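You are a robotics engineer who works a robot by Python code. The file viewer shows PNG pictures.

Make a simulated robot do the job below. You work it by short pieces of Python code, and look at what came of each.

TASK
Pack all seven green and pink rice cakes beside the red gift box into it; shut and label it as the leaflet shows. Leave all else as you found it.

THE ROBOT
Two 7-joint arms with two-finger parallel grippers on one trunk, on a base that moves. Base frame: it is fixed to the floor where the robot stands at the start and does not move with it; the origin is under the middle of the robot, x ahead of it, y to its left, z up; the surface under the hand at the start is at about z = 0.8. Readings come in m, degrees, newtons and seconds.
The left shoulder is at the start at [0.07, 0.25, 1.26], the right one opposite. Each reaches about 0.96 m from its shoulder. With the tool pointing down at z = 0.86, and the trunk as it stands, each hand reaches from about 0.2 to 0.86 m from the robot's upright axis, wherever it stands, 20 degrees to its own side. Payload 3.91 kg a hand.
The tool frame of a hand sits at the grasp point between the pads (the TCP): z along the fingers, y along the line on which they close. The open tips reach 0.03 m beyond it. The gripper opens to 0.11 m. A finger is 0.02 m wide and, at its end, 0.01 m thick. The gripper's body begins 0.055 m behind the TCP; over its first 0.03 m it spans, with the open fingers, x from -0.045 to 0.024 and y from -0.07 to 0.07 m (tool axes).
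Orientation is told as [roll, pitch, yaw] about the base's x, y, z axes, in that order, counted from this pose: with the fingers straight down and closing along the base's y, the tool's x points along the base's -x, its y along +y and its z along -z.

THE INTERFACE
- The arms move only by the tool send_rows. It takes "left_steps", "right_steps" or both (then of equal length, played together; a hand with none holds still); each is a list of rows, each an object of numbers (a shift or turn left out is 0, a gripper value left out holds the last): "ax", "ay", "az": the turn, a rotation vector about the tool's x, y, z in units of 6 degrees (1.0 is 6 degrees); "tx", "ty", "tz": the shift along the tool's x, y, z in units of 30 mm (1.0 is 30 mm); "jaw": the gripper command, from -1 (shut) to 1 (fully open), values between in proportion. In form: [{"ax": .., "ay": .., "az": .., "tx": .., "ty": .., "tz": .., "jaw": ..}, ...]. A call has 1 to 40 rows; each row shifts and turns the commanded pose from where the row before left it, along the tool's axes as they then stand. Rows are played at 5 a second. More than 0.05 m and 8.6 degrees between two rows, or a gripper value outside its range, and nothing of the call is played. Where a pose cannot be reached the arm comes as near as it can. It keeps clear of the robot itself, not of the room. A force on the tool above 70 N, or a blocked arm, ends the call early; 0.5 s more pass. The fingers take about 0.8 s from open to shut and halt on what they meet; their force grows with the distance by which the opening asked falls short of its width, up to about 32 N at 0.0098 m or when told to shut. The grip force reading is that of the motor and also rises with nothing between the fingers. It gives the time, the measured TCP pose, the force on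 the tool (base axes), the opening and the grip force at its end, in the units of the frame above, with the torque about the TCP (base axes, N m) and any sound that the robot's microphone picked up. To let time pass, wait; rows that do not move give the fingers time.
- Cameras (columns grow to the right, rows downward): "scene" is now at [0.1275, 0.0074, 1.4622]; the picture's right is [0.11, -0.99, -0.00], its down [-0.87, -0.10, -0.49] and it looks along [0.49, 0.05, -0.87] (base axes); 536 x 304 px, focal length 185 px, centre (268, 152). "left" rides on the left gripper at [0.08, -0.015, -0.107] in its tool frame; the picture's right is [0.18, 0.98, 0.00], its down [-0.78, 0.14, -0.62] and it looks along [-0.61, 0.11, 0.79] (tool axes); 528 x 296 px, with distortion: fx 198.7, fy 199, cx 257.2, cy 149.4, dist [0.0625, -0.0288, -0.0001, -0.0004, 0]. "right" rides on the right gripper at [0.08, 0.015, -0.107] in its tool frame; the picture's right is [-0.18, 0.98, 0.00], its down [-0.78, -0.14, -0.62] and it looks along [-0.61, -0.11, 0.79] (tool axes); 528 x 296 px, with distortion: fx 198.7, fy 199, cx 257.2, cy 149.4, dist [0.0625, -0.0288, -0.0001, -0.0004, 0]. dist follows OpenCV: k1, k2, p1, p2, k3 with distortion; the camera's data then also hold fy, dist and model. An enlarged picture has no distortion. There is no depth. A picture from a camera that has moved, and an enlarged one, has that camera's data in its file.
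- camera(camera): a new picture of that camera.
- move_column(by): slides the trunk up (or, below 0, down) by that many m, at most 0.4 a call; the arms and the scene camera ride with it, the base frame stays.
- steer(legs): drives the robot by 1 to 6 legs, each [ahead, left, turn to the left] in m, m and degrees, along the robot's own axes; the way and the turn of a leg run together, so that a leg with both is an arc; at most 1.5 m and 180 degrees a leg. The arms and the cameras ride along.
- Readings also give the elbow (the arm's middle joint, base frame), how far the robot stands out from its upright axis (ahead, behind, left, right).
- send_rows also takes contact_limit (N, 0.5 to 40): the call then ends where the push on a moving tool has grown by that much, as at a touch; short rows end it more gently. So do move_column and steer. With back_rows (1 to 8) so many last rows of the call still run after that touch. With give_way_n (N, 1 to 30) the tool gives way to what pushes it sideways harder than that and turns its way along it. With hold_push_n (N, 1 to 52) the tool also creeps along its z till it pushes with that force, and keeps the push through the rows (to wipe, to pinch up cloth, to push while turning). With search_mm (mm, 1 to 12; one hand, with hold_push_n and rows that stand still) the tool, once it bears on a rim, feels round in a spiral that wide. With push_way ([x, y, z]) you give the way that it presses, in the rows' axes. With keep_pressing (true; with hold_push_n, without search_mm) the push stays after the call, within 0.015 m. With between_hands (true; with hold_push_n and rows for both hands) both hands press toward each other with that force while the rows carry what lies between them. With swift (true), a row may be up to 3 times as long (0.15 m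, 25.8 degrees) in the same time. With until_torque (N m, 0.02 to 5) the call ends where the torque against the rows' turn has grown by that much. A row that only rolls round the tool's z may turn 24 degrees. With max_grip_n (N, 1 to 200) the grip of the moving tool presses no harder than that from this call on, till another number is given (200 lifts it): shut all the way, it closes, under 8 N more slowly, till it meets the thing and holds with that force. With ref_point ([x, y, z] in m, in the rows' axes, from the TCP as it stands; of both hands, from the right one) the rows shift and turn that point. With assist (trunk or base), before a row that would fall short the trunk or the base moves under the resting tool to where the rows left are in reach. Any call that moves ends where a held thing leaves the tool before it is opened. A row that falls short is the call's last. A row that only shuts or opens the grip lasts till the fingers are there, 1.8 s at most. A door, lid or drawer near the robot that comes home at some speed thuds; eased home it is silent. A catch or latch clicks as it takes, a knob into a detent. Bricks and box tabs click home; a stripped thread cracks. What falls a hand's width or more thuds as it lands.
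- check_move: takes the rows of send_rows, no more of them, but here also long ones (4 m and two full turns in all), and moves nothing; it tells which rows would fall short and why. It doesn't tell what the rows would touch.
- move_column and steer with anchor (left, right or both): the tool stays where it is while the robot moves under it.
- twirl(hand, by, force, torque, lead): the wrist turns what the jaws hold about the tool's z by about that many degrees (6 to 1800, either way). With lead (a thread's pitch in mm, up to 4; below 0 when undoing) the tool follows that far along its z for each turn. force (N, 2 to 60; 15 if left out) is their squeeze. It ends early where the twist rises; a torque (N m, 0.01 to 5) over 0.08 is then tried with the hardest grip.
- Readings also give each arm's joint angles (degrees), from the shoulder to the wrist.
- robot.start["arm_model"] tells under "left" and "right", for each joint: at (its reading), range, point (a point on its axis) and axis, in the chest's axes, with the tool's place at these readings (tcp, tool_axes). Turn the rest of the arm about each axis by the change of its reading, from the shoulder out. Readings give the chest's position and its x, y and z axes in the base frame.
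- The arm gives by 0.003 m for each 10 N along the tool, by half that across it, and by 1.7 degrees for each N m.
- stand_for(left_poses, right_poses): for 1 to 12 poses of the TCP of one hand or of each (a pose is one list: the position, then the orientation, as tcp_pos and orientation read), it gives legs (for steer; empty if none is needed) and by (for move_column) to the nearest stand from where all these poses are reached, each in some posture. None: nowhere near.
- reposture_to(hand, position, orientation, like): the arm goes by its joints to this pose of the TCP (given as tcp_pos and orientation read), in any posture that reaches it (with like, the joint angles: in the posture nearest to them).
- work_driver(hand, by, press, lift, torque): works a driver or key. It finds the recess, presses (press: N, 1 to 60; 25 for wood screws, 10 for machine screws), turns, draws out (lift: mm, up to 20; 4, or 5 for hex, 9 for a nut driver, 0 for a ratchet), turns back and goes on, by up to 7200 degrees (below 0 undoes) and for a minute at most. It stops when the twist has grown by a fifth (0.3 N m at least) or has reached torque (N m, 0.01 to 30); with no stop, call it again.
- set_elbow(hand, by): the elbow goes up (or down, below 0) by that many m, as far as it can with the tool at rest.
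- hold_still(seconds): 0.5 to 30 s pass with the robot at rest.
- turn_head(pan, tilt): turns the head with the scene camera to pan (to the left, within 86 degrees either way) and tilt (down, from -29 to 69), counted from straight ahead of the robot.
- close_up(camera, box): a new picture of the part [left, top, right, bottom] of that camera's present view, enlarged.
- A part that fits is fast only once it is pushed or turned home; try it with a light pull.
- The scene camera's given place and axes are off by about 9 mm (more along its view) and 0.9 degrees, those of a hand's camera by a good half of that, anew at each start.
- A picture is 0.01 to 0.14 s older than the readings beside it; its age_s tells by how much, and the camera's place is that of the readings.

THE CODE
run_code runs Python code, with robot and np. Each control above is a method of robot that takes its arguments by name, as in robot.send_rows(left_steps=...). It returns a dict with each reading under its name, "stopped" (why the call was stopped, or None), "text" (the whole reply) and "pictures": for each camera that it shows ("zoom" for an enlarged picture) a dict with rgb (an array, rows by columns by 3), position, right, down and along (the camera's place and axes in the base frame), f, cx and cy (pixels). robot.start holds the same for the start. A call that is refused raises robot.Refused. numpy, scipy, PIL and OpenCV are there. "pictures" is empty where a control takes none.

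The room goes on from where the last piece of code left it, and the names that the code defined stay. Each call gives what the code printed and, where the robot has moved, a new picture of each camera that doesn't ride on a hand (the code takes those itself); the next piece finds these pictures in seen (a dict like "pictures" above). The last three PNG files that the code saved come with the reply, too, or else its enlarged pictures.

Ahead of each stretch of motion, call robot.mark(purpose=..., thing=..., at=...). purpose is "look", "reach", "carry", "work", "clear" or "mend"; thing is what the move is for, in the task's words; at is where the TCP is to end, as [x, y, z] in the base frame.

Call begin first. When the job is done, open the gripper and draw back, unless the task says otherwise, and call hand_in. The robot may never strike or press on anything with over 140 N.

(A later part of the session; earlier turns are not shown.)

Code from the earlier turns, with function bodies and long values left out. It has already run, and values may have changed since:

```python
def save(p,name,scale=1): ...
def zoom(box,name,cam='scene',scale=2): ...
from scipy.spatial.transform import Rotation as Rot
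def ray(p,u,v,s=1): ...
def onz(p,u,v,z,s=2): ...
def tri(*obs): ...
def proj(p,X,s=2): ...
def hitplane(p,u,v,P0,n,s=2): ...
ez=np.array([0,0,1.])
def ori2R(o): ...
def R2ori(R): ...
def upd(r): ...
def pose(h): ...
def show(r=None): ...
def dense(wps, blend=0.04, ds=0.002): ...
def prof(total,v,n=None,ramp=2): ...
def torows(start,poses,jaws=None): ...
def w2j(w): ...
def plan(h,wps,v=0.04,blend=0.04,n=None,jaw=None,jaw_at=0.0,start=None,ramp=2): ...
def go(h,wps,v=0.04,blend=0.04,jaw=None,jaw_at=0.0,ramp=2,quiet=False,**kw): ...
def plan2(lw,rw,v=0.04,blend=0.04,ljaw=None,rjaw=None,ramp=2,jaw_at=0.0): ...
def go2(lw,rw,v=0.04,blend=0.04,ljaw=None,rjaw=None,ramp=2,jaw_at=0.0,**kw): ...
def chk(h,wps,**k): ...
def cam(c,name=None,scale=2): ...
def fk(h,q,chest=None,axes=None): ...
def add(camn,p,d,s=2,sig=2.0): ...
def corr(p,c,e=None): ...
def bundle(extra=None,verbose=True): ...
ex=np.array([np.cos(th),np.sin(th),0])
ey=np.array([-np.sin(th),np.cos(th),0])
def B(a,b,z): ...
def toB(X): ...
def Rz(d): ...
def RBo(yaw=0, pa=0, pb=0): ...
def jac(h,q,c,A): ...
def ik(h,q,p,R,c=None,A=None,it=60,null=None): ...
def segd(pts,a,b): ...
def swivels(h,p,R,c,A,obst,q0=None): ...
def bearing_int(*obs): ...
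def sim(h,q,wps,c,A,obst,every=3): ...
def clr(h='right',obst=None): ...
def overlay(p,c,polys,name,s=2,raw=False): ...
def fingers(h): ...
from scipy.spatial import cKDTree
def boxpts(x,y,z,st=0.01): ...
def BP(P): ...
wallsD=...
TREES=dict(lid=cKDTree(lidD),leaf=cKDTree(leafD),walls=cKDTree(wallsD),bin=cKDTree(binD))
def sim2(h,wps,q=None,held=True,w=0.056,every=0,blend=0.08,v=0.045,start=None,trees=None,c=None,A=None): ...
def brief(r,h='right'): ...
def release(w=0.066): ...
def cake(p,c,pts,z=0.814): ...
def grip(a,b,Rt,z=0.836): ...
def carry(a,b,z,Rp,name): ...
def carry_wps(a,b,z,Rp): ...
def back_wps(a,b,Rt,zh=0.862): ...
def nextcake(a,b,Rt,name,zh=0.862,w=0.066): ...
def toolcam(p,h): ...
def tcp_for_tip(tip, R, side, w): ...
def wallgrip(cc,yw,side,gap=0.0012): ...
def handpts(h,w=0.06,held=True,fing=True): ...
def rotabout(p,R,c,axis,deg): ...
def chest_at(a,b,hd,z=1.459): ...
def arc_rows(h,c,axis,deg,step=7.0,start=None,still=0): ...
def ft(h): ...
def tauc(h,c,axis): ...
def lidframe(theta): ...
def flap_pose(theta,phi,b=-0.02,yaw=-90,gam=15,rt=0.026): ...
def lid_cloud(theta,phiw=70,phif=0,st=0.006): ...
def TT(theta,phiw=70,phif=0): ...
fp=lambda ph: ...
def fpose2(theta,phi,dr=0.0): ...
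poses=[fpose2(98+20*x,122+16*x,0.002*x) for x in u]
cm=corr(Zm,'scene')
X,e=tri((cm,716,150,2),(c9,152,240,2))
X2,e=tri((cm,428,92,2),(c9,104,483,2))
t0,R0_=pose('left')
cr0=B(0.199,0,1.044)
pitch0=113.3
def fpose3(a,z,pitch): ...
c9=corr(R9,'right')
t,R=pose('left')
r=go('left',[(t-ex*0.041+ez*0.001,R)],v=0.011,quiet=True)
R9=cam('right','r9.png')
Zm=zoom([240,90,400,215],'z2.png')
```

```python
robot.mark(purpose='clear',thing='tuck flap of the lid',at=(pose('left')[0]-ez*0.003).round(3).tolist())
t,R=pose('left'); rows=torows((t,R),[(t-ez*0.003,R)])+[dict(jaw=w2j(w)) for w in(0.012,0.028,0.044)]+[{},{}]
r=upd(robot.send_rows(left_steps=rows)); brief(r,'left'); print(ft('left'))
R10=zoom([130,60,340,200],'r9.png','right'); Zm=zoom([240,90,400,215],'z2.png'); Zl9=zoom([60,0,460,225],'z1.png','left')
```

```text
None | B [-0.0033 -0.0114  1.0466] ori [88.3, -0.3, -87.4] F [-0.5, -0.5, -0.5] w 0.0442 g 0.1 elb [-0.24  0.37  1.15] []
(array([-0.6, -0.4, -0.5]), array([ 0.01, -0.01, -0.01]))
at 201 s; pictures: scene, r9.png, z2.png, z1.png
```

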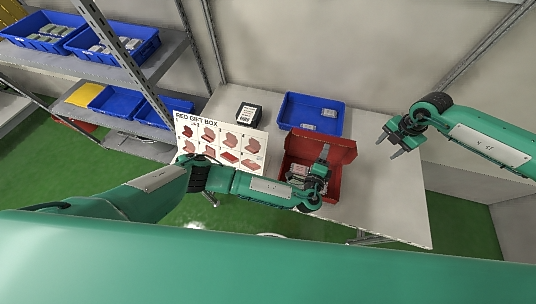

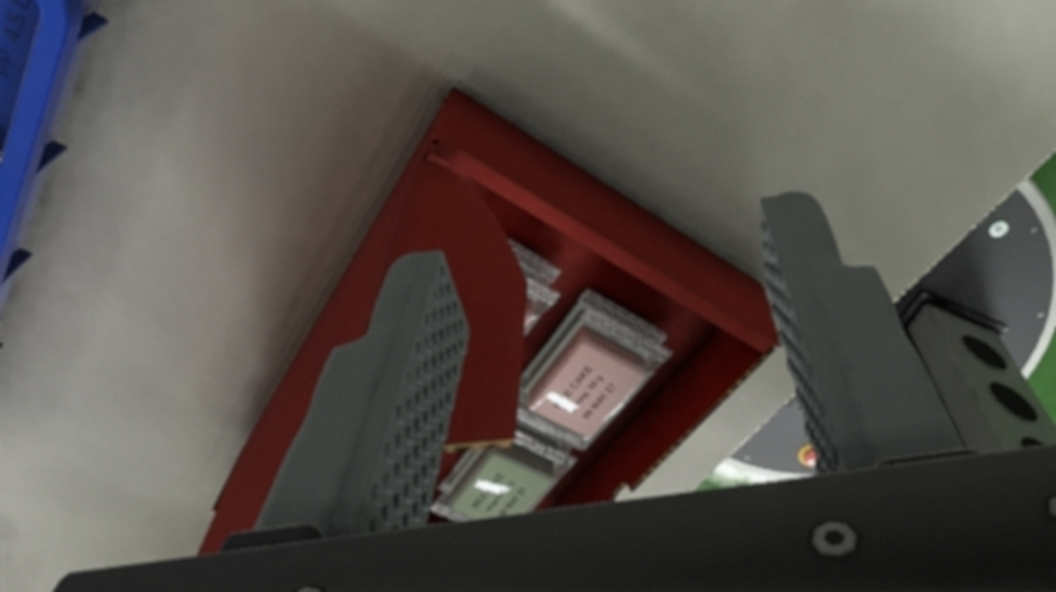

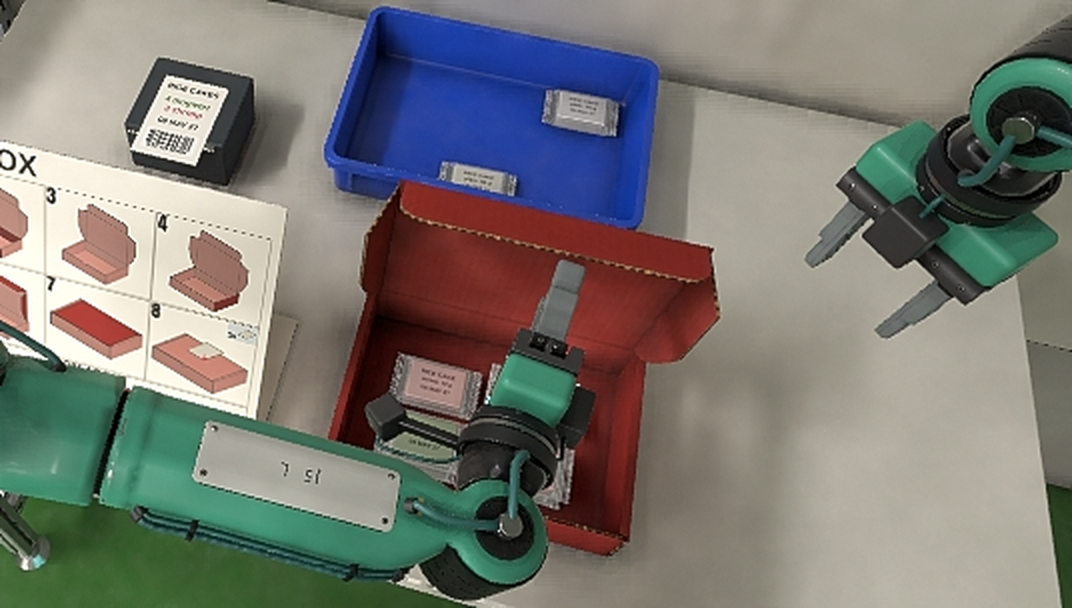

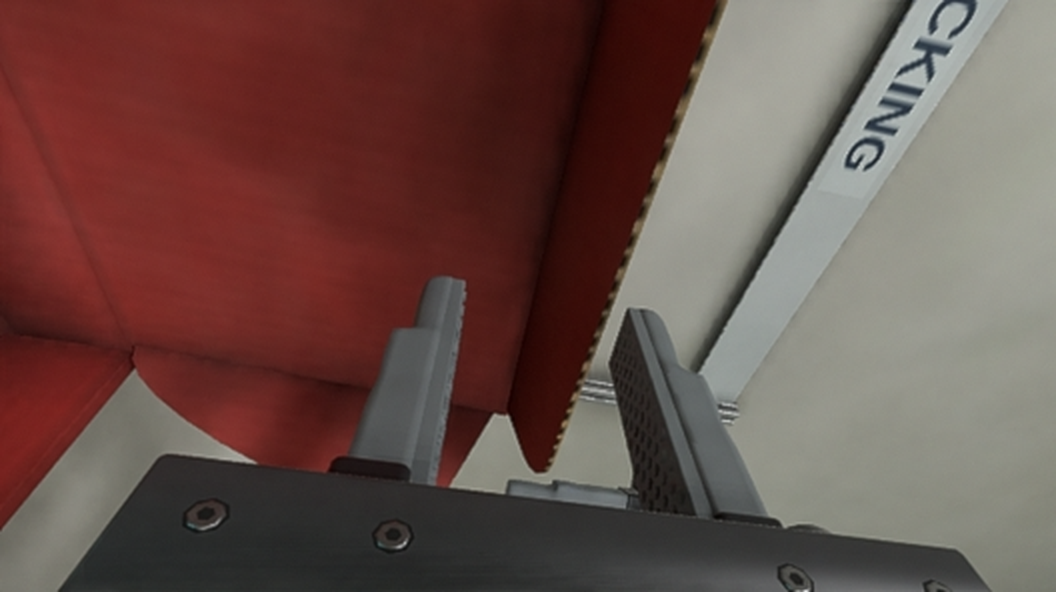

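```python
cm=corr(Zm,'scene'); c10=corr(R10,'right'); cl=corr(Zl9,'left')
print('BRb',toB(onz(c10,451,87,0.802)),'FRt',toB(onz(c10,776,347,0.862)),toB(onz(cm,630,539,0.862)),'hingeR',toB(onz(c10,428,157,0.862)),'left wall',toB(onz(cm,330,437,0.862)),toB(onz(cm,368,300,0.862)))
X,e=tri((cm,714,247,2),(cl,509,413,2),(c10,214,512,2)); print('cR',toB(X),e)
print('cL',toB(onz(cm,402,181,1.051)),'cR',toB(onz(cm,714,247,1.051)))
X,e=tri((cm,719,313,2),(c10,514,441,2)); print('wR',toB(X),e)
print('wL',toB(onz(cm,365,235,1.023)))
# flap edge: intersection of the two view planes
def linept(p1,uv1,p2,uva,uvb):
    o,da=ray(p2,*uva,2); _,db=ray(p2,*uvb,2); n=np.cross(da,db); return hitplane(p1,*uv1,o,n)
for uv in((500,234),(620,264)): print('flap edge',toB(linept(cm,uv,cl,(719,10),(556,455))))
for uv in((500,202),(620,228)): print('crease',toB(linept(cm,uv,cl,(604,10),(512,400))))
```

```text
BRb [ 0.0985 -0.1371  0.802 ] FRt [-0.0947 -0.1369  0.862 ] [-0.0938 -0.1372  0.862 ] hingeR [ 0.0952 -0.1286  0.862 ] left wall [-0.0736  0.1406  0.862 ] [0.0795 0.1402 0.862 ]
cR [ 0.0983 -0.1227  1.0552] [0.007  0.0086 0.0153]
cL [0.0898 0.1286 1.051 ] cR [ 0.093  -0.1247  1.051 ]
wR [ 0.0475 -0.1424  1.0252] [0.0027 0.0027]
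wL [0.0475 0.1482 1.023 ]
flap edge [0.0459 0.0431 1.0693]
flap edge [ 0.0437 -0.0497  1.0688]
crease [0.0916 0.0464 1.0496]
crease [ 0.0919 -0.0511  1.0501]
at 201 s; pictures: none, as the robot has not moved
```

```python
HA=0.098; DB=0.005
def lid_cloud(theta,phiw=70,phif=66,st=0.004):
    h,s,n=lidframe(theta); h=h+ey*DB; P=[]
    for sv in np.arange(0,0.191,st):
        for b in np.linspace(-.130,.124,64): P.append(h+s*sv+ey*b)
    for sg,bc in((-1,-.130),(1,.124)):
        for sv in np.arange(0.004,0.184,st):
            wm=np.interp(sv,[.004,.017,.037,.08,.165,.184],[.009,.023,.034,.05,.05,0])
            for w in np.linspace(0,wm,13): P.append(h+s*sv+ey*(bc+sg*w*np.cos(np.radians(phiw)))+n*w*np.sin(np.radians(phiw)))
    if phif is not None:
      for r_ in np.linspace(0,.051,13):
        for b in np.linspace(-.126,.120,62): P.append(h+s*(0.19+r_*np.cos(np.radians(phif)))+n*r_*np.sin(np.radians(phif))+ey*b)
    return np.array(P)
wallsD=wallsD+ey*DB; TREES['walls']=cKDTree(wallsD)
def RL(pitch,gam,yaw=-90): return Rot.from_rotvec(-ey*np.radians(pitch)).as_matrix()@RBo(yaw,gam,0)
def sw(X,theta):
    h,s,n=lidframe(theta); return np.array([(X-h)@s,(X-h)@n,toB(X)[1]]).round(4)
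def right_pose(theta,bo=-0.122,d=0.06,s0=0.135,gap=0.0,pitch=None,bi=None):
    h,s,n=lidframe(theta); pitch=np.interp(theta,[28,62],[24,0]) if pitch is None else pitch
    R=RL(pitch,10,-225); cs=np.array([R@[sx*0.01,sy*d/2,0.03] for sx in(-1,1) for sy in(-1,1)])
    inner=[c for c in cs if (c-R[:,2]*0.03)@(ex+ey)>0]; outer=[c for c in cs if (c-R[:,2]*0.03)@(ex+ey)<0]
    ci=max(inner,key=lambda c:c@n); co=max(outer,key=lambda c:c@ey)
    X=h+s*s0-n*(0.0015+gap); p=X-ci
    p=p+ey*((bo-toB(p+co)[1]) if bi is None else (bi-toB(p+ci)[1]))
    return p,R,p+ci,p+co
def left_pose(theta,b=0.126,s0=0.135,w=0.034,pitch=55):
    h,s,n=lidframe(theta); R=RL(pitch,-10); X=h+s*s0+n*w+ey*b
    return X-R@[-0.01,0,0.03],R
for th_ in(88,75,62,50,40,28):
    p,R,ci,co=right_pose(th_); pl,Rl_=left_pose(th_); T=cKDTree(lid_cloud(th_,100)); 
    HPr=handpts('right',0.06,False); HPl=handpts('left',0.001,False); up=lambda H:H[H[:,2]<0.0]
    print(th_,'R',toB(p).round(3),'inner',sw(ci,th_),'outer',sw(co,th_),'clr upper %.4f'%T.query(p+up(HPr)@R.T)[0].min(),'| L',toB(pl).round(3),'clr upper %.4f leaf %.3f walls %.3f'%(T.query(pl+up(HPl)@Rl_.T)[0].min(),TREES['leaf'].query(pl+HPl@Rl_.T)[0].min(),TREES['walls'].query(pl+HPl@Rl_.T)[0].min()))
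tl,Rl=pose('left'); pl,Rl_=left_pose(88,0.156)
wl=[(B(-0.02,0.06,1.03),RL(72,-10)),(pl-Rl_[:,2]*0.04,Rl_),(pl,Rl_)]
ql=sim2('left',wl,held=False,w=0.02,blend=0.03,every=3,trees=TT(88,70,66))
ql=sim2('left',[left_pose(88)]+[left_pose(t_) for t_ in range(83,27,-5)],q=ql,start=(pl,Rl_),held=False,w=0.001,blend=0,v=0.02,every=3,trees=dict(leaf=TREES['leaf'],walls=TREES['walls']))
pr,Rr=right_pose(88,-0.152,gap=0.004)[:2]
qr=sim2('right',[(pr-ey*0.03+ez*0.01,Rr),(pr,Rr)],held=False,w=0.06,blend=0.03,every=3,trees=TT(88,70,66))
qr=sim2('right',[right_pose(88)[:2]]+[right_pose(t_)[:2] for t_ in range(83,27,-5)]+[right_pose(t_,d=0.095,bi=-0.08)[:2] for t_ in(20,10,0)],q=qr,start=(pr,Rr),held=False,w=0.06,blend=0,v=0.02,every=3,trees=dict(leaf=TREES['leaf']))
```

```text
88 R [ 0.081 -0.113  1.022] inner [ 0.135  -0.0015 -0.0802] outer [ 0.1291  0.0412 -0.122 ] clr upper 0.0031 | L [0.037 0.141 1.012] clr upper 0.0145 leaf 0.037 walls 0.125
75 R [ 0.05  -0.113  1.017] inner [ 0.135  -0.0015 -0.0802] outer [ 0.1389  0.0414 -0.122 ] clr upper 0.0095 | L [0.007 0.141 1.   ] clr upper 0.0131 leaf 0.046 walls 0.113
62 R [ 0.022 -0.113  1.007] inner [ 0.135  -0.0015 -0.0802] outer [ 0.1484  0.0394 -0.122 ] clr upper 0.0091 | L [-0.018  0.141  0.981] clr upper 0.0114 leaf 0.055 walls 0.095
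50 R [-0.005 -0.113  0.989] inner [ 0.135  -0.0015 -0.0802] outer [ 0.1509  0.0385 -0.122 ] clr upper 0.0096 | L [-0.038  0.141  0.96 ] clr upper 0.0091 leaf 0.057 walls 0.073
40 R [-0.025 -0.113  0.97 ] inner [ 0.135  -0.0015 -0.0802] outer [ 0.1529  0.0376 -0.122 ] clr upper 0.0090 | L [-0.05   0.141  0.939] clr upper 0.0075 leaf 0.057 walls 0.052
28 R [-0.043 -0.113  0.943] inner [ 0.135  -0.0015 -0.0802] outer [ 0.1553  0.0365 -0.122 ] clr upper 0.0078 | L [-0.06   0.141  0.911] clr upper 0.0063 leaf 0.055 walls 0.025
    [-0.01 -0.    1.04] [  41.    5. -102.   89.  -49.  -76.   13.] e0.000 elb [-0.24  0.38  1.15]
    [-0.01  0.09  1.03] [ 45.  20. -99. 104. -28. -69.   7.] e0.000 elb [-0.25  0.48  1.18]
    [0.03 0.17 1.02] [ 51.  29. -97. 104.  -8. -58.   2.] e0.000 elb [-0.25  0.54  1.23]
    [0.04 0.17 1.01] [ 51.  28. -97. 102.  -8. -56.   2.] e0.000 elb [-0.25  0.53  1.23]
8 rows, len 0.23 travel 49 err 0.000 qmin [  41.    5. -102.   89.  -49.  -76.    2.] qmax [ 51.  30. -97. 108.  -8. -56.  13.]
   {'lid': (0.01, [0.04, 0.17, 1.01]), 'leaf': (0.014, [0.04, 0.17, 1.01]), 'walls': (0.12, [0.04, 0.17, 1.01]), 'arm': (0.104, [0.04, 0.17, 1.01])}
    [0.04 0.16 1.01] [ 51.  27. -97. 101.  -8. -57.   2.] e0.000 elb [-0.24  0.53  1.22]
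    [0.01 0.14 1.  ] [ 48.  25. -97. 102. -11. -60.   3.] e0.000 elb [-0.25  0.52  1.21]
    [-0.03  0.14  0.96] [  43.   25. -100.  103.  -19.  -61.    7.] e0.000 elb [-0.27  0.52  1.19]
    [-0.06  0.14  0.92] [  39.   25. -101.   98.  -25.  -60.   11.] e0.000 elb [-0.29  0.51  1.16]
    [-0.06  0.14  0.91] [  38.   24. -101.   97.  -26.  -59.   12.] e0.000 elb [-0.3   0.51  1.16]
11 rows, len 0.17 travel 21 err 0.000 qmin [  38.   24. -101.   97.  -26.  -61.    2.] qmax [ 51.  27. -96. 103.  -8. -57.  12.]
   {'leaf': (0.017, [0.04, 0.16, 1.01]), 'walls': (0.025, [-0.06, 0.14, 0.91]), 'arm': (0.105, [0.04, 0.16, 1.01])}
    [ 0.07 -0.21  1.08] [  55.   63.  -73.  103. -107.   78.   95.] e0.000 elb [-0.18 -0.49  1.35]
    [ 0.08 -0.15  1.03] [  51.   56.  -73.   96. -107.   69.   94.] e0.000 elb [-0.16 -0.45  1.31]
    [ 0.08 -0.14  1.02] [  51.   54.  -74.   96. -107.   69.   95.] e0.000 elb [-0.15 -0.45  1.3 ]
5 rows, len 0.11 travel 15 err 0.000 qmin [  51.   54.  -74.   96. -107.   69.   92.] qmax [  55.   63.  -73.  103. -105.   78.   95.]
   {'lid': (0.006, [0.08, -0.14, 1.02]), 'leaf': (0.302, [0.08, -0.14, 1.02]), 'walls': (0.13, [0.08, -0.14, 1.02]), 'arm': (0.107, [0.08, -0.14, 1.02])}
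    [ 0.08 -0.14  1.02] [  51.   54.  -74.   96. -108.   69.   96.] e0.000 elb [-0.15 -0.44  1.3 ]
    [ 0.05 -0.11  1.02] [  50.   53.  -75.  101. -111.   69.  101.] e0.000 elb [-0.15 -0.44  1.3 ]
    [ 0.01 -0.11  1.  ] [  45.   56.  -77.  109. -121.   64.  109.] e0.000 elb [-0.17 -0.46  1.29]
    [-0.02 -0.11  0.97] [  39.   58.  -79.  115. -141.   58.  119.] e0.000 elb [-0.2  -0.47  1.28]
    [-0.05 -0.11  0.94] [  31.   57.  -80.  116. -162.   55.  130.] e0.000 elb [-0.22 -0.47  1.26]
    [-0.07 -0.13  0.89] [ -10.   39.  -30.  111. -164.   57.   94.] e0.002 elb [-0.4  -0.42  1.14]
    [-0.07 -0.13  0.87] [ -12.   35.  -27.  108. -164.   56.   89.] e0.003 elb [-0.41 -0.4   1.13]
18 rows, len 0.26 travel 117 err 0.003 qmin [ -12.   35.  -80.   96. -164.   54.   89.] qmax [  51.   58.  -27.  116. -108.   69.  130.]
   {'leaf': (0.265, [0.02, -0.11, 1.0]), 'arm': (0.327, [-0.0, -0.11, 0.99])}
at 201 s; pictures: none, as the robot has not moved
```

```python
_rp=right_pose
def right_pose(theta,bo=-0.122,d=0.06,s0=0.135,gap=0.0,pitch=None,bi=None):
    return _rp(theta,bo,d,s0,gap,np.interp(theta,[28,62],[10,0]) if pitch is None else pitch,bi)
for pit in(45,55,62,70):
    pl,Rl_=left_pose(88,0.152,pitch=pit); print(pit,'leaf %.3f'%TREES['leaf'].query(pl+handpts('left',0.001,False)@Rl_.T)[0].min())
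print([ (t_,sw(right_pose(t_)[3],t_)) for t_ in(62,45,28)])
_lp=left_pose
def left_pose(theta,b=0.126,s0=0.135,w=0.034,pitch=55): return _lp(theta,b,s0,w,pitch)
pl,Rl_=left_pose(88,0.152)
wl=[(B(-0.02,0.06,1.03),RL(72,-10)),(pl-Rl_[:,2]*0.04,Rl_),(pl,Rl_)]
pr,Rr=right_pose(88,-0.149,gap=0.005)[:2]
wr=[(pr-ey*0.035+ez*0.008,Rr),(pr,Rr)]
robot.mark(purpose='reach',thing='side flaps and lid of the red gift box',at=pr.round(3).tolist())
r=go2(wl,wr,v=0.028,blend=0.025,ljaw=0.0,rjaw=0.06,jaw_at=0.1)
Zl10=zoom([60,0,460,225],'z1.png','left'); Zr10=zoom([100,20,400,190],'z2.png','right'); Zm=zoom([240,90,400,215],'z3.png')
```

```text
45 leaf 0.011
55 leaf 0.016
62 leaf 0.016
70 leaf 0.010
[(62, array([ 0.1484,  0.0394, -0.122 ])), (45, array([ 0.1566,  0.0357, -0.122 ])), (28, array([ 0.1639,  0.0304, -0.122 ]))]
stopped: None
left [0.533, 0.1364, 1.0117] [55.4, -5.8, -87.6] F [-0.1, -0.1, 0.0] open 0.0008 g 0.1 elb [0.1901, 0.4442, 1.2207] q [50.5, 27.2, -96.1, 102.5, -8.8, -57.6, 2.0]
right [0.6366, -0.1597, 1.0211] [-7.3, -6.7, 146.0] F [1.0, -0.4, 0.0] open 0.0599 g 0.0 elb [0.4609, -0.5049, 1.3076] q [51.3, 55.0, -74.6, 97.1, -107.7, 68.0, 95.5]
  | left joints allow a turn about the tool's z of: [220.0, -210.0]
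  | right joints allow a turn about the tool's z of: [80.0, -270.0]
  | robot x, y, heading: [0.0097, -0.0642, 20.9]
at 204 s; pictures: scene, z1.png, z2.png, z3.png
```

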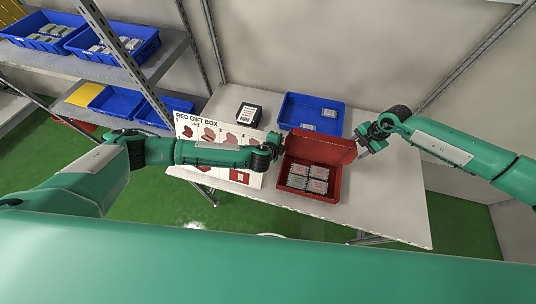

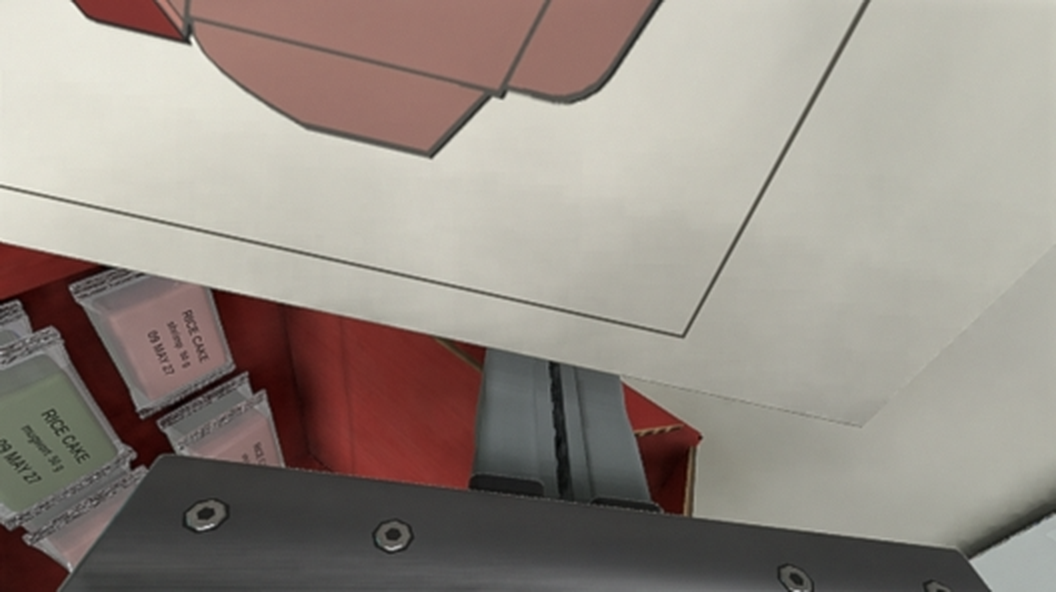

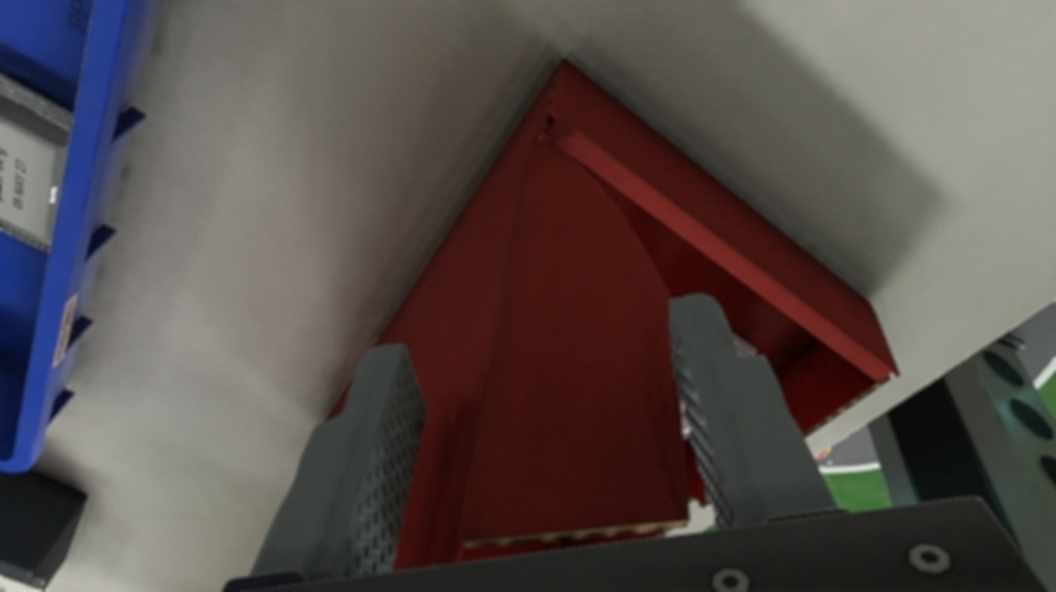

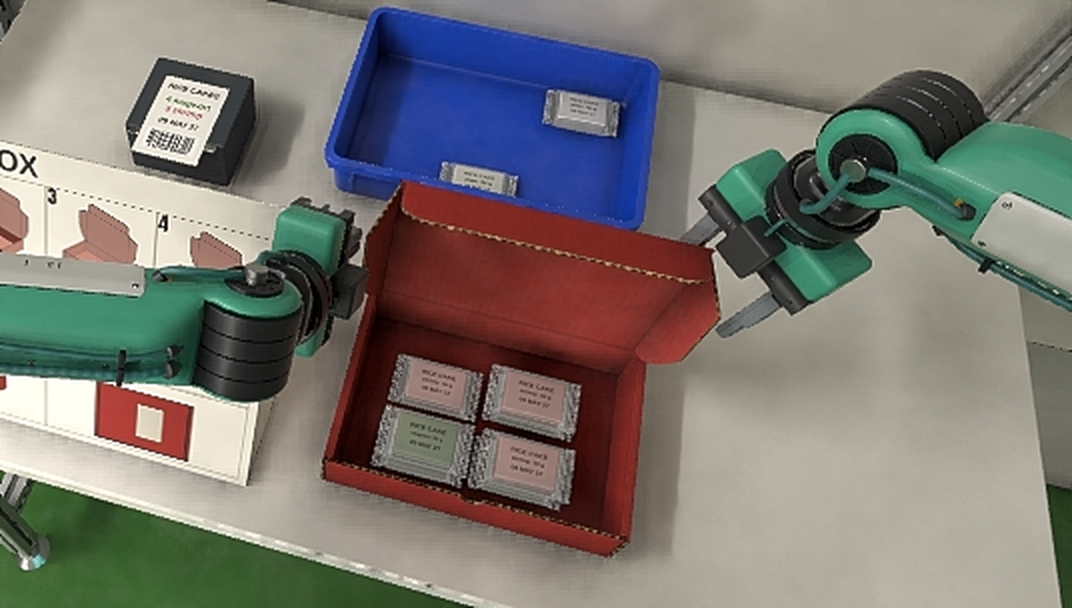

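```python
def both(lp,rp,still=2,**kw):
    a=torows(pose('left'),lp)+[{} for _ in range(still)]; b=torows(pose('right'),rp)+[{} for _ in range(still)]
    r=upd(robot.send_rows(left_steps=a,right_steps=b,**kw)); brief(r,'left'); brief(r); print(ft('left'),ft('right')); 
    for l in r['text'].split('\n'):
        if 'reach' in l: print(l)
    return r
robot.mark(purpose='work',thing='lid and side flaps of the red gift box',at=right_pose(28)[0].round(3).tolist())
seq=[(88,.15),(88,.4),(88,.65),(87,.87),(85,1),(82,1),(78,1),(75,1),(73,1)]
lp=[left_pose(t_,0.152+(0.126-0.152)*x) for t_,x in seq]; rp=[right_pose(t_,-0.149+0.027*x,gap=0.005*(1-x))[:2] for t_,x in seq]
r=both(lp,rp,3)
Zl10=zoom([60,0,460,225],'z1.png','left'); Zr10=zoom([100,20,400,190],'z2.png','right'); Zm=zoom([265,115,375,205],'z3.png')
```

```text
None | B [0.0029 0.1405 0.9999] ori [55.4, -5.8, -88.2] F [0.2, 1.3, 0.2] w 0.0008 g 0.1 elb [-0.25  0.52  1.2 ] []
None | B [ 0.0482 -0.1139  1.0166] ori [-6.9, -7.0, 145.4] F [1.4, -0.6, 1.1] w 0.0603 g 0.7 elb [-0.15 -0.45  1.3 ] []
(array([0.4, 1.2, 0.2]), array([0.04, 0.  , 0.03])) (array([ 1.3, -0.8,  1.1]), array([ 0.06, -0.03, -0.04]))
at 206 s; pictures: scene, z1.png, z2.png, z3.png
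```

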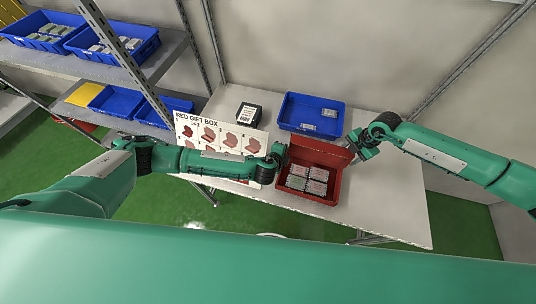

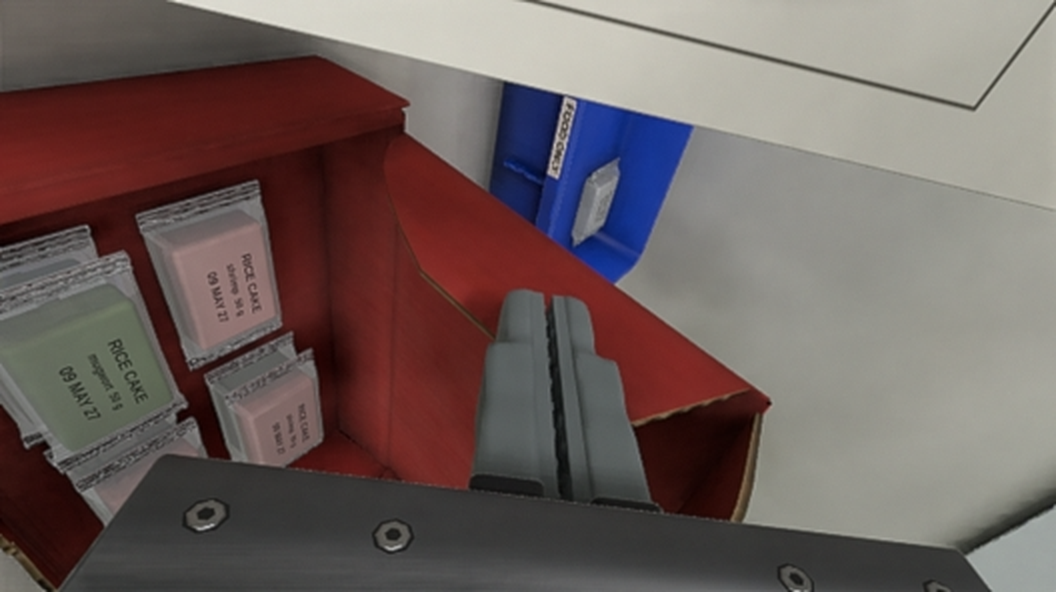

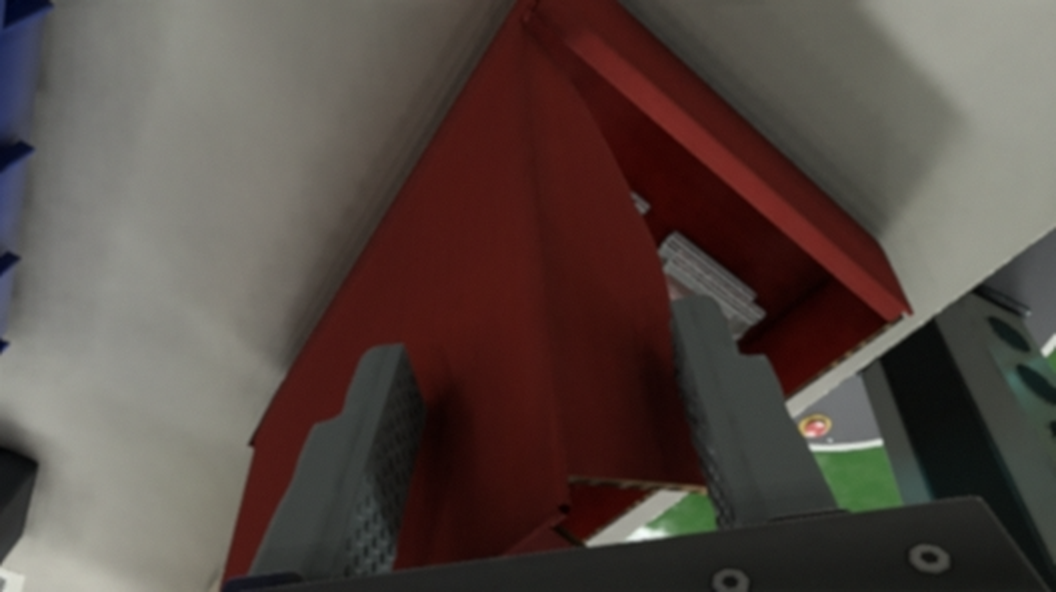

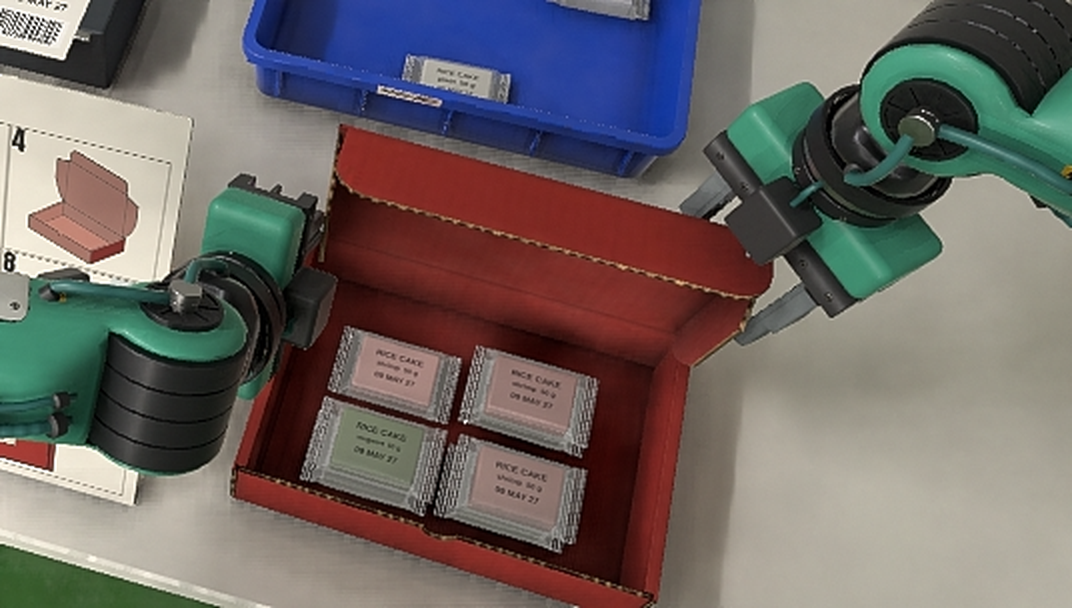

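```python
cm=corr(Zm,'scene'); cl=corr(Zl10,'left'); cr=corr(Zr10,'right')
FL=toB(onz(cm,232,466,0.862)); FR=toB(onz(cr,912,314,0.862)); BL=toB(onz(cl,410,105,0.862)); BR=toB(onz(cm,702,365,0.862)); print('FL',FL,'FR',FR,toB(onz(cm,659,593,0.862)),'BL',BL,'BR',BR)
for nm,ob in dict(cL=((cm,341,126,2),(cl,770,403,2)),kR=((cm,695,364,2),(cr,658,250,2)),wR=((cm,752,318,2),(cr,705,488,2)),kL=((cm,321,262,2),(cl,419,270,2))).items():
    X,e=tri(*ob); print(nm,toB(X),e)
print('cR',toB(onz(cr,568,512,1.044)),'cL',toB(onz(cr,250,445,1.044)))
h,s,n=lidframe(73)
print('kR on s=.08',sw(hitplane(cr,658,250,h+s*0.08,s),73),'wR on s=.165',sw(hitplane(cr,705,488,h+s*0.165,s),73),'root',sw(hitplane(cr,568,480,h+s*0.184,s),73))
print('kL on s=.08',sw(hitplane(cl,419,270,h+s*0.08,s),73),'root',sw(hitplane(cl,752,390,h+s*0.184,s),73))
```

```text
FL [-0.0964  0.1478  0.862 ] FR [-0.1082 -0.1337  0.862 ] [-0.104  -0.1324  0.862 ] BL [0.0953 0.1377 0.862 ] BR [ 0.0631 -0.1463  0.862 ]
cL [0.0584 0.1275 1.0472] [0.0007 0.0007]
kR [ 0.0233 -0.1219  0.9307] [0.0015 0.0015]
wR [ 0.0126 -0.1235  1.0187] [0.0009 0.0009]
kL [0.0305 0.1227 0.9317] [0.0008 0.0008]
cR [ 0.0467 -0.1254  1.044 ] cL [ 0.0966 -0.106   1.044 ]
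kR on s=.08 [ 0.08    0.0584 -0.1191] wR on s=.165 [ 0.165   0.0515 -0.113 ] root [ 0.184  -0.0047 -0.1277]
kL on s=.08 [0.08   0.0413 0.1171] root [ 0.184  -0.0083  0.1323]
at 206 s; pictures: none, as the robot has not moved
```

```python
def rp2(theta,ha,**k):
    global HA
    old=HA; HA=ha; out=right_pose(theta,**k); HA=old; return out
def lp2(theta,ha,**k):
    global HA
    old=HA; HA=ha; out=left_pose(theta,**k); HA=old; return out
ths=76.6-prof(26.6,4.2)
rp=[rp2(t_,0.090,s0=np.interp(t_,[50,76.6],[0.123,0.133]),bo=np.interp(t_,[50,76.6],[-0.1205,-0.122]))[:2] for t_ in ths]
lp=[lp2(t_+np.interp(t_,[50,76.6],[0,0.9]),0.097,s0=0.131,w=np.interp(t_,[50,76.6],[0.040,0.042]),b=np.interp(t_,[50,76.6],[0.1275,0.126])) for t_ in ths]
print(toB(rp[0][0]),toB(pose('right')[0]),toB(lp[0][0]),toB(pose('left')[0]))
r=both(lp,rp,3)
Zl10=zoom([60,0,460,225],'z1.png','left'); Zr10=zoom([100,0,400,170],'z2.png','right'); Zm=zoom([265,120,375,210],'z3.png')
```

```text
[ 0.0438 -0.1132  1.0152] [ 0.0482 -0.1139  1.0166] [0.0023 0.1411 0.9952] [0.0029 0.1405 0.9999]
None | B [-0.0425  0.1444  0.95  ] ori [55.3, -5.7, -87.4] F [-0.6, 1.3, 0.3] w 0.0008 g 0.1 elb [-0.28  0.52  1.18] []
None | B [-0.0047 -0.1132  0.9833] ori [-9.6, -4.8, 146.1] F [0.9, -1.1, 2.3] w 0.0602 g 0.9 elb [-0.18 -0.46  1.29] []
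(array([-0.4,  1.4,  0.3]), array([-0.01,  0.  ,  0.02])) (array([ 0.7, -1.2,  2.3]), array([ 0.04, -0.03,  0.  ]))
at 209 s; pictures: scene, z1.png, z2.png, z3.png
```

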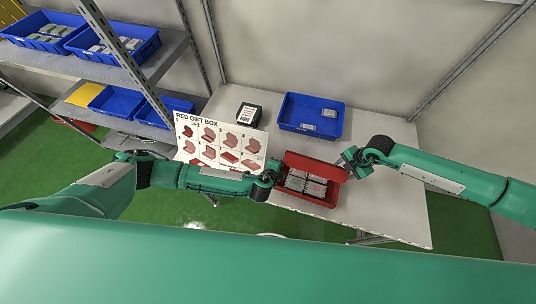

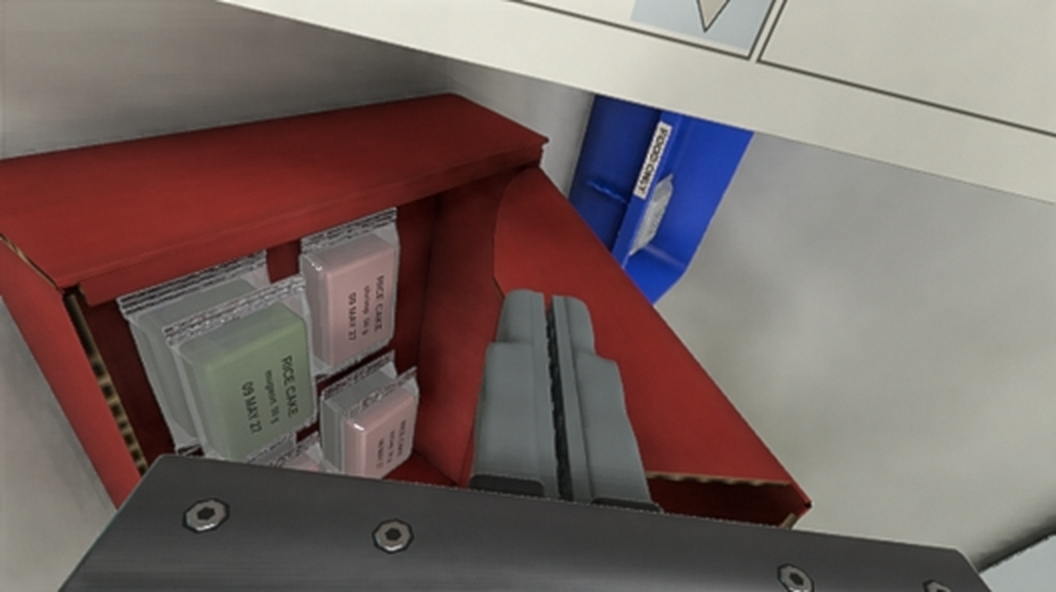

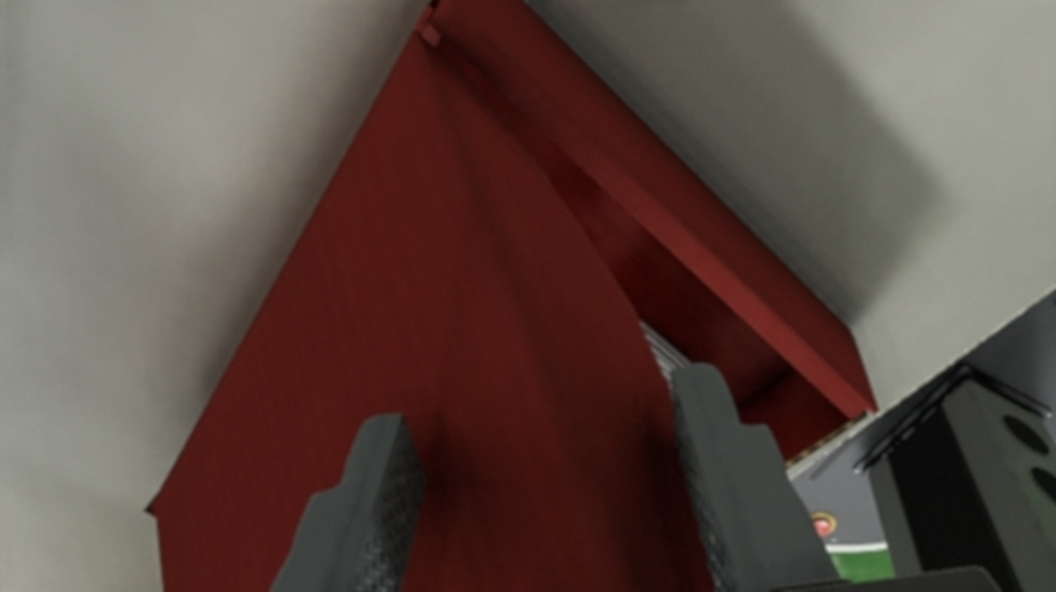

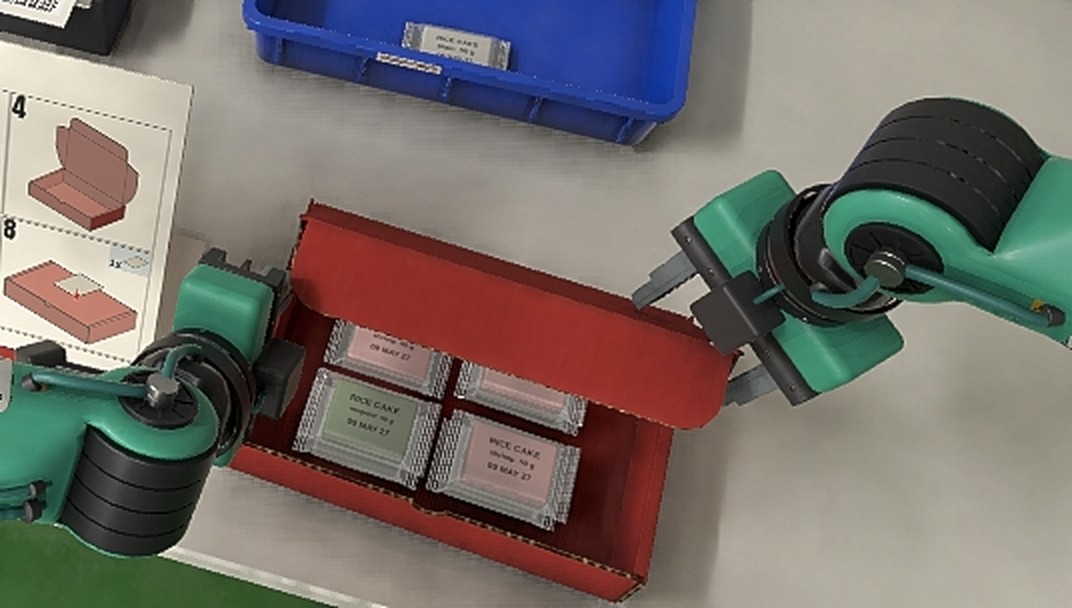

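```python
cm=corr(Zm,'scene'); cl=corr(Zl10,'left'); cr=corr(Zr10,'right')
FL=toB(onz(cl,63,289,0.862)); FR=toB(onz(cr,878,410,0.862)); BL=toB(onz(cl,550,140,0.862)); print('FL',FL,'FR',FR,toB(onz(cm,646,580,0.862)),'BL',BL,'BLb',toB(onz(cl,455,93,0.802)),'FRb',toB(onz(cr,848,325,0.802)))
print('angles',np.degrees(np.arctan2(FL[1]-BL[1],BL[0]-FL[0])),np.degrees(np.arctan2(FL[0]-FR[0],FL[1]-FR[1])))
X,e=tri((cm,301,215,2),(cl,811,505,2),(cr,146,511,2)); print('cL',toB(X),e)
print('hingeR',toB(onz(cr,418,32,0.864)))
```

```text
FL [-0.1022  0.1503  0.862 ] FR [-0.1193 -0.1294  0.862 ] [-0.1191 -0.1263  0.862 ] BL [0.0914 0.1377 0.862 ] BLb [0.0942 0.1364 0.802 ] FRb [-0.1176 -0.1288  0.802 ]
angles 3.7501121888998554 3.4996468379207695
cL [0.0422 0.0955 0.968 ] [0.0463 0.0648 0.0772]
hingeR [ 0.0712 -0.1314  0.864 ]
at 209 s; pictures: none, as the robot has not moved
```

```python
ths=55-prof(29,4.2)
I=lambda t_,a,b:np.interp(t_,[26,55],[b,a])
rp=[rp2(t_,0.078,s0=I(t_,0.115,0.113),bo=I(t_,-0.1215,-0.1175),pitch=I(t_,4.2,10))[:2] for t_ in ths]
lp=[lp2(t_,0.092,s0=I(t_,0.124,0.127),w=I(t_,0.047,0.038),b=I(t_,0.1295,0.131)) for t_ in ths]
print(toB(rp[0][0]),toB(pose('right')[0]),toB(lp[0][0]),toB(pose('left')[0]))
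r=both(lp,rp,3)
Zl10=zoom([60,0,460,225],'z1.png','left'); Zr10=zoom([60,0,440,190],'z2.png','right'); Zm=zoom([265,135,375,225],'z3.png')
```

```text
[-0.005  -0.1126  0.9789] [-0.0047 -0.1132  0.9833] [-0.0419  0.1446  0.9503] [-0.0425  0.1444  0.95  ]
None | B [-0.0592  0.1445  0.8977] ori [55.7, -5.4, -88.1] F [-1.4, 1.5, 0.2] w 0.0006 g 0.0 elb [-0.3   0.51  1.16] []
None | B [-0.0415 -0.1064  0.9351] ori [-14.4, 0.2, 146.4] F [0.4, -2.6, 3.7] w 0.0603 g 0.9 elb [-0.2  -0.46  1.27] []
(array([-1.1,  1.7,  0.2]), array([0.03, 0.04, 0.01])) (array([-0.1, -2.6,  3.7]), array([ 0.11, -0.15,  0.01]))
at 211 s; pictures: scene, z1.png, z2.png, z3.png
```

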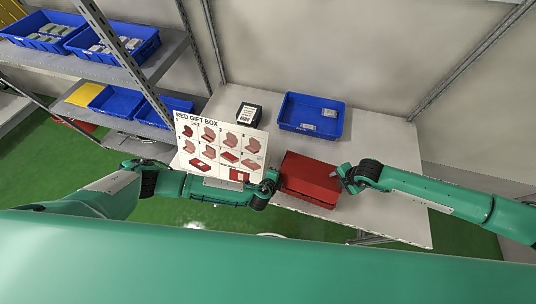

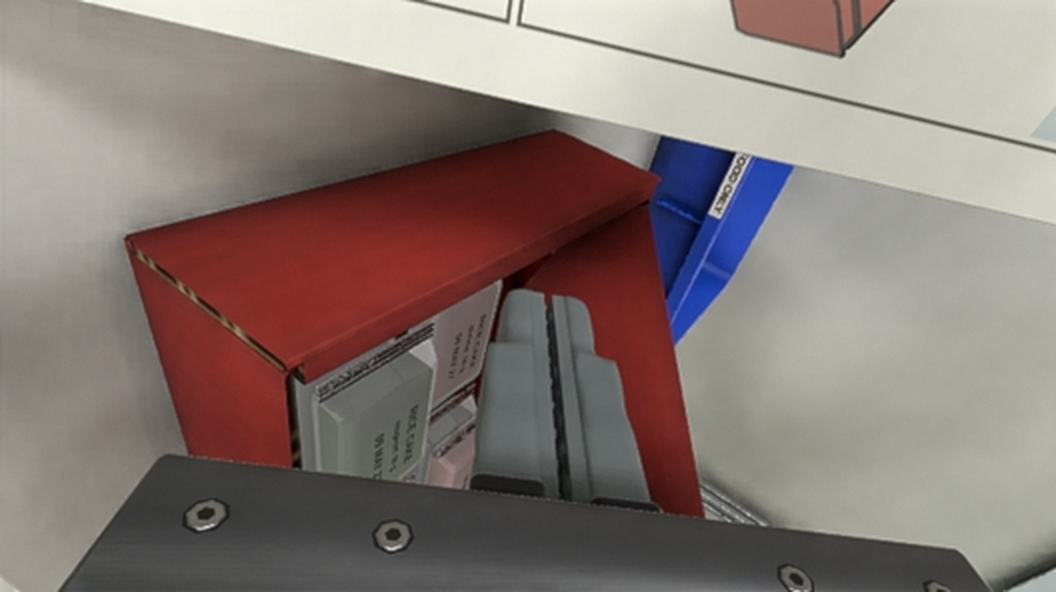

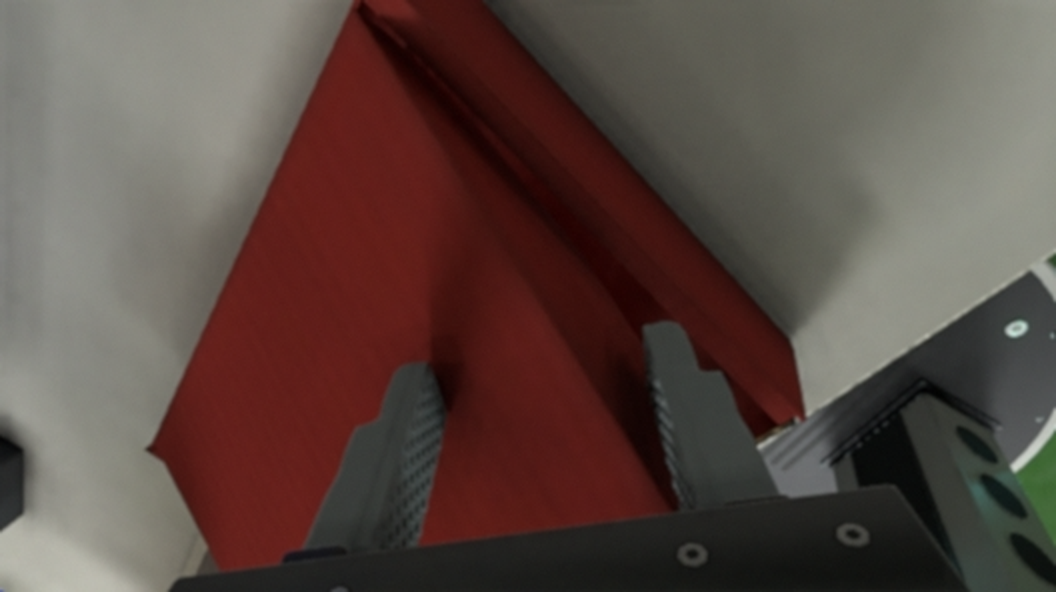

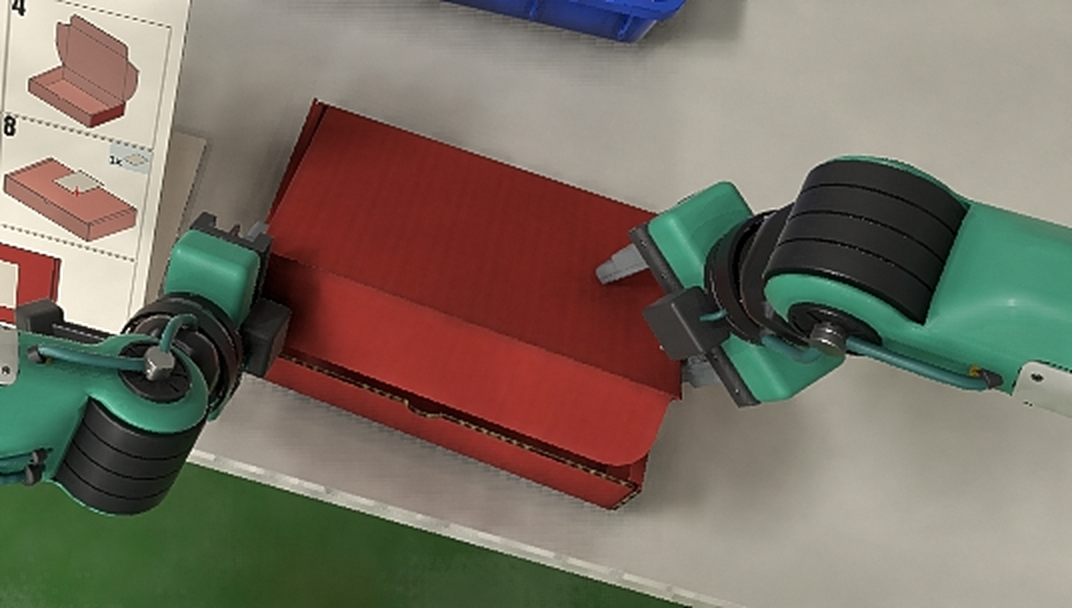

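```python
cm=corr(Zm,'scene'); cl=corr(Zl10,'left'); cr=corr(Zr10,'right')
FL=toB(onz(cl,286,372,0.862)); FR=toB(onz(cr,805,417,0.862)); BL=toB(onz(cl,661,179,0.862)); print('FL',FL,'FLb',toB(onz(cl,123,238,0.802)),'FR',FR,toB(onz(cm,641,486,0.862)),'FRb',toB(onz(cr,790,335,0.802)),toB(onz(cm,612,509,0.802)),'BL',BL,toB(onz(cm,315,99,0.862)),'BLb',toB(onz(cl,552,128,0.802)))
print('angles',np.degrees(np.arctan2(FL[1]-BL[1],BL[0]-FL[0])),np.degrees(np.arctan2(FL[0]-FR[0],FL[1]-FR[1])))
print('notch',toB(onz(cm,425,408,0.862)),'table edge',toB(onz(cm,450,531,0.802)))
for z in(0.94,0.95): print('crease R',toB(onz(cm,681,399,z)),'mid',toB(onz(cm,450,317,z)))
for z in(0.905,0.915): print('flap tip',toB(onz(cm,450,406,z)))
t,R=pose('right'); print('corners',[toB(t+R@[sx*0.01,sy*0.03,0.03]) for sx in(-1,1) for sy in(-1,1)])
```

```text
FL [-0.1042  0.1529  0.862 ] FLb [-0.1032  0.1528  0.802 ] FR [-0.1265 -0.127   0.862 ] [-0.1254 -0.1235  0.862 ] FRb [-0.1254 -0.127   0.802 ] [-0.1267 -0.1233  0.802 ] BL [0.0873 0.1364 0.862 ] [0.0919 0.1347 0.862 ] BLb [0.0877 0.1358 0.802 ]
angles 4.924400443408362 4.5452101543339944
notch [-0.1134  0.0149  0.862 ] table edge [-0.1701 -0.0222  0.802 ]
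crease R [-0.0937 -0.1191  0.94  ] mid [-0.0806  0.0188  0.94  ]
crease R [-0.0977 -0.116   0.95  ] mid [-0.0847  0.0199  0.95  ]
flap tip [-0.1225  0.005   0.905 ]
flap tip [-0.1259  0.0063  0.915 ]
corners [array([-0.0233, -0.0733,  0.9135]), array([-0.0637, -0.1151,  0.8985]), array([-0.0089, -0.0872,  0.9135]), array([-0.0493, -0.129 ,  0.8986])]
at 211 s; pictures: none, as the robot has not moved
```

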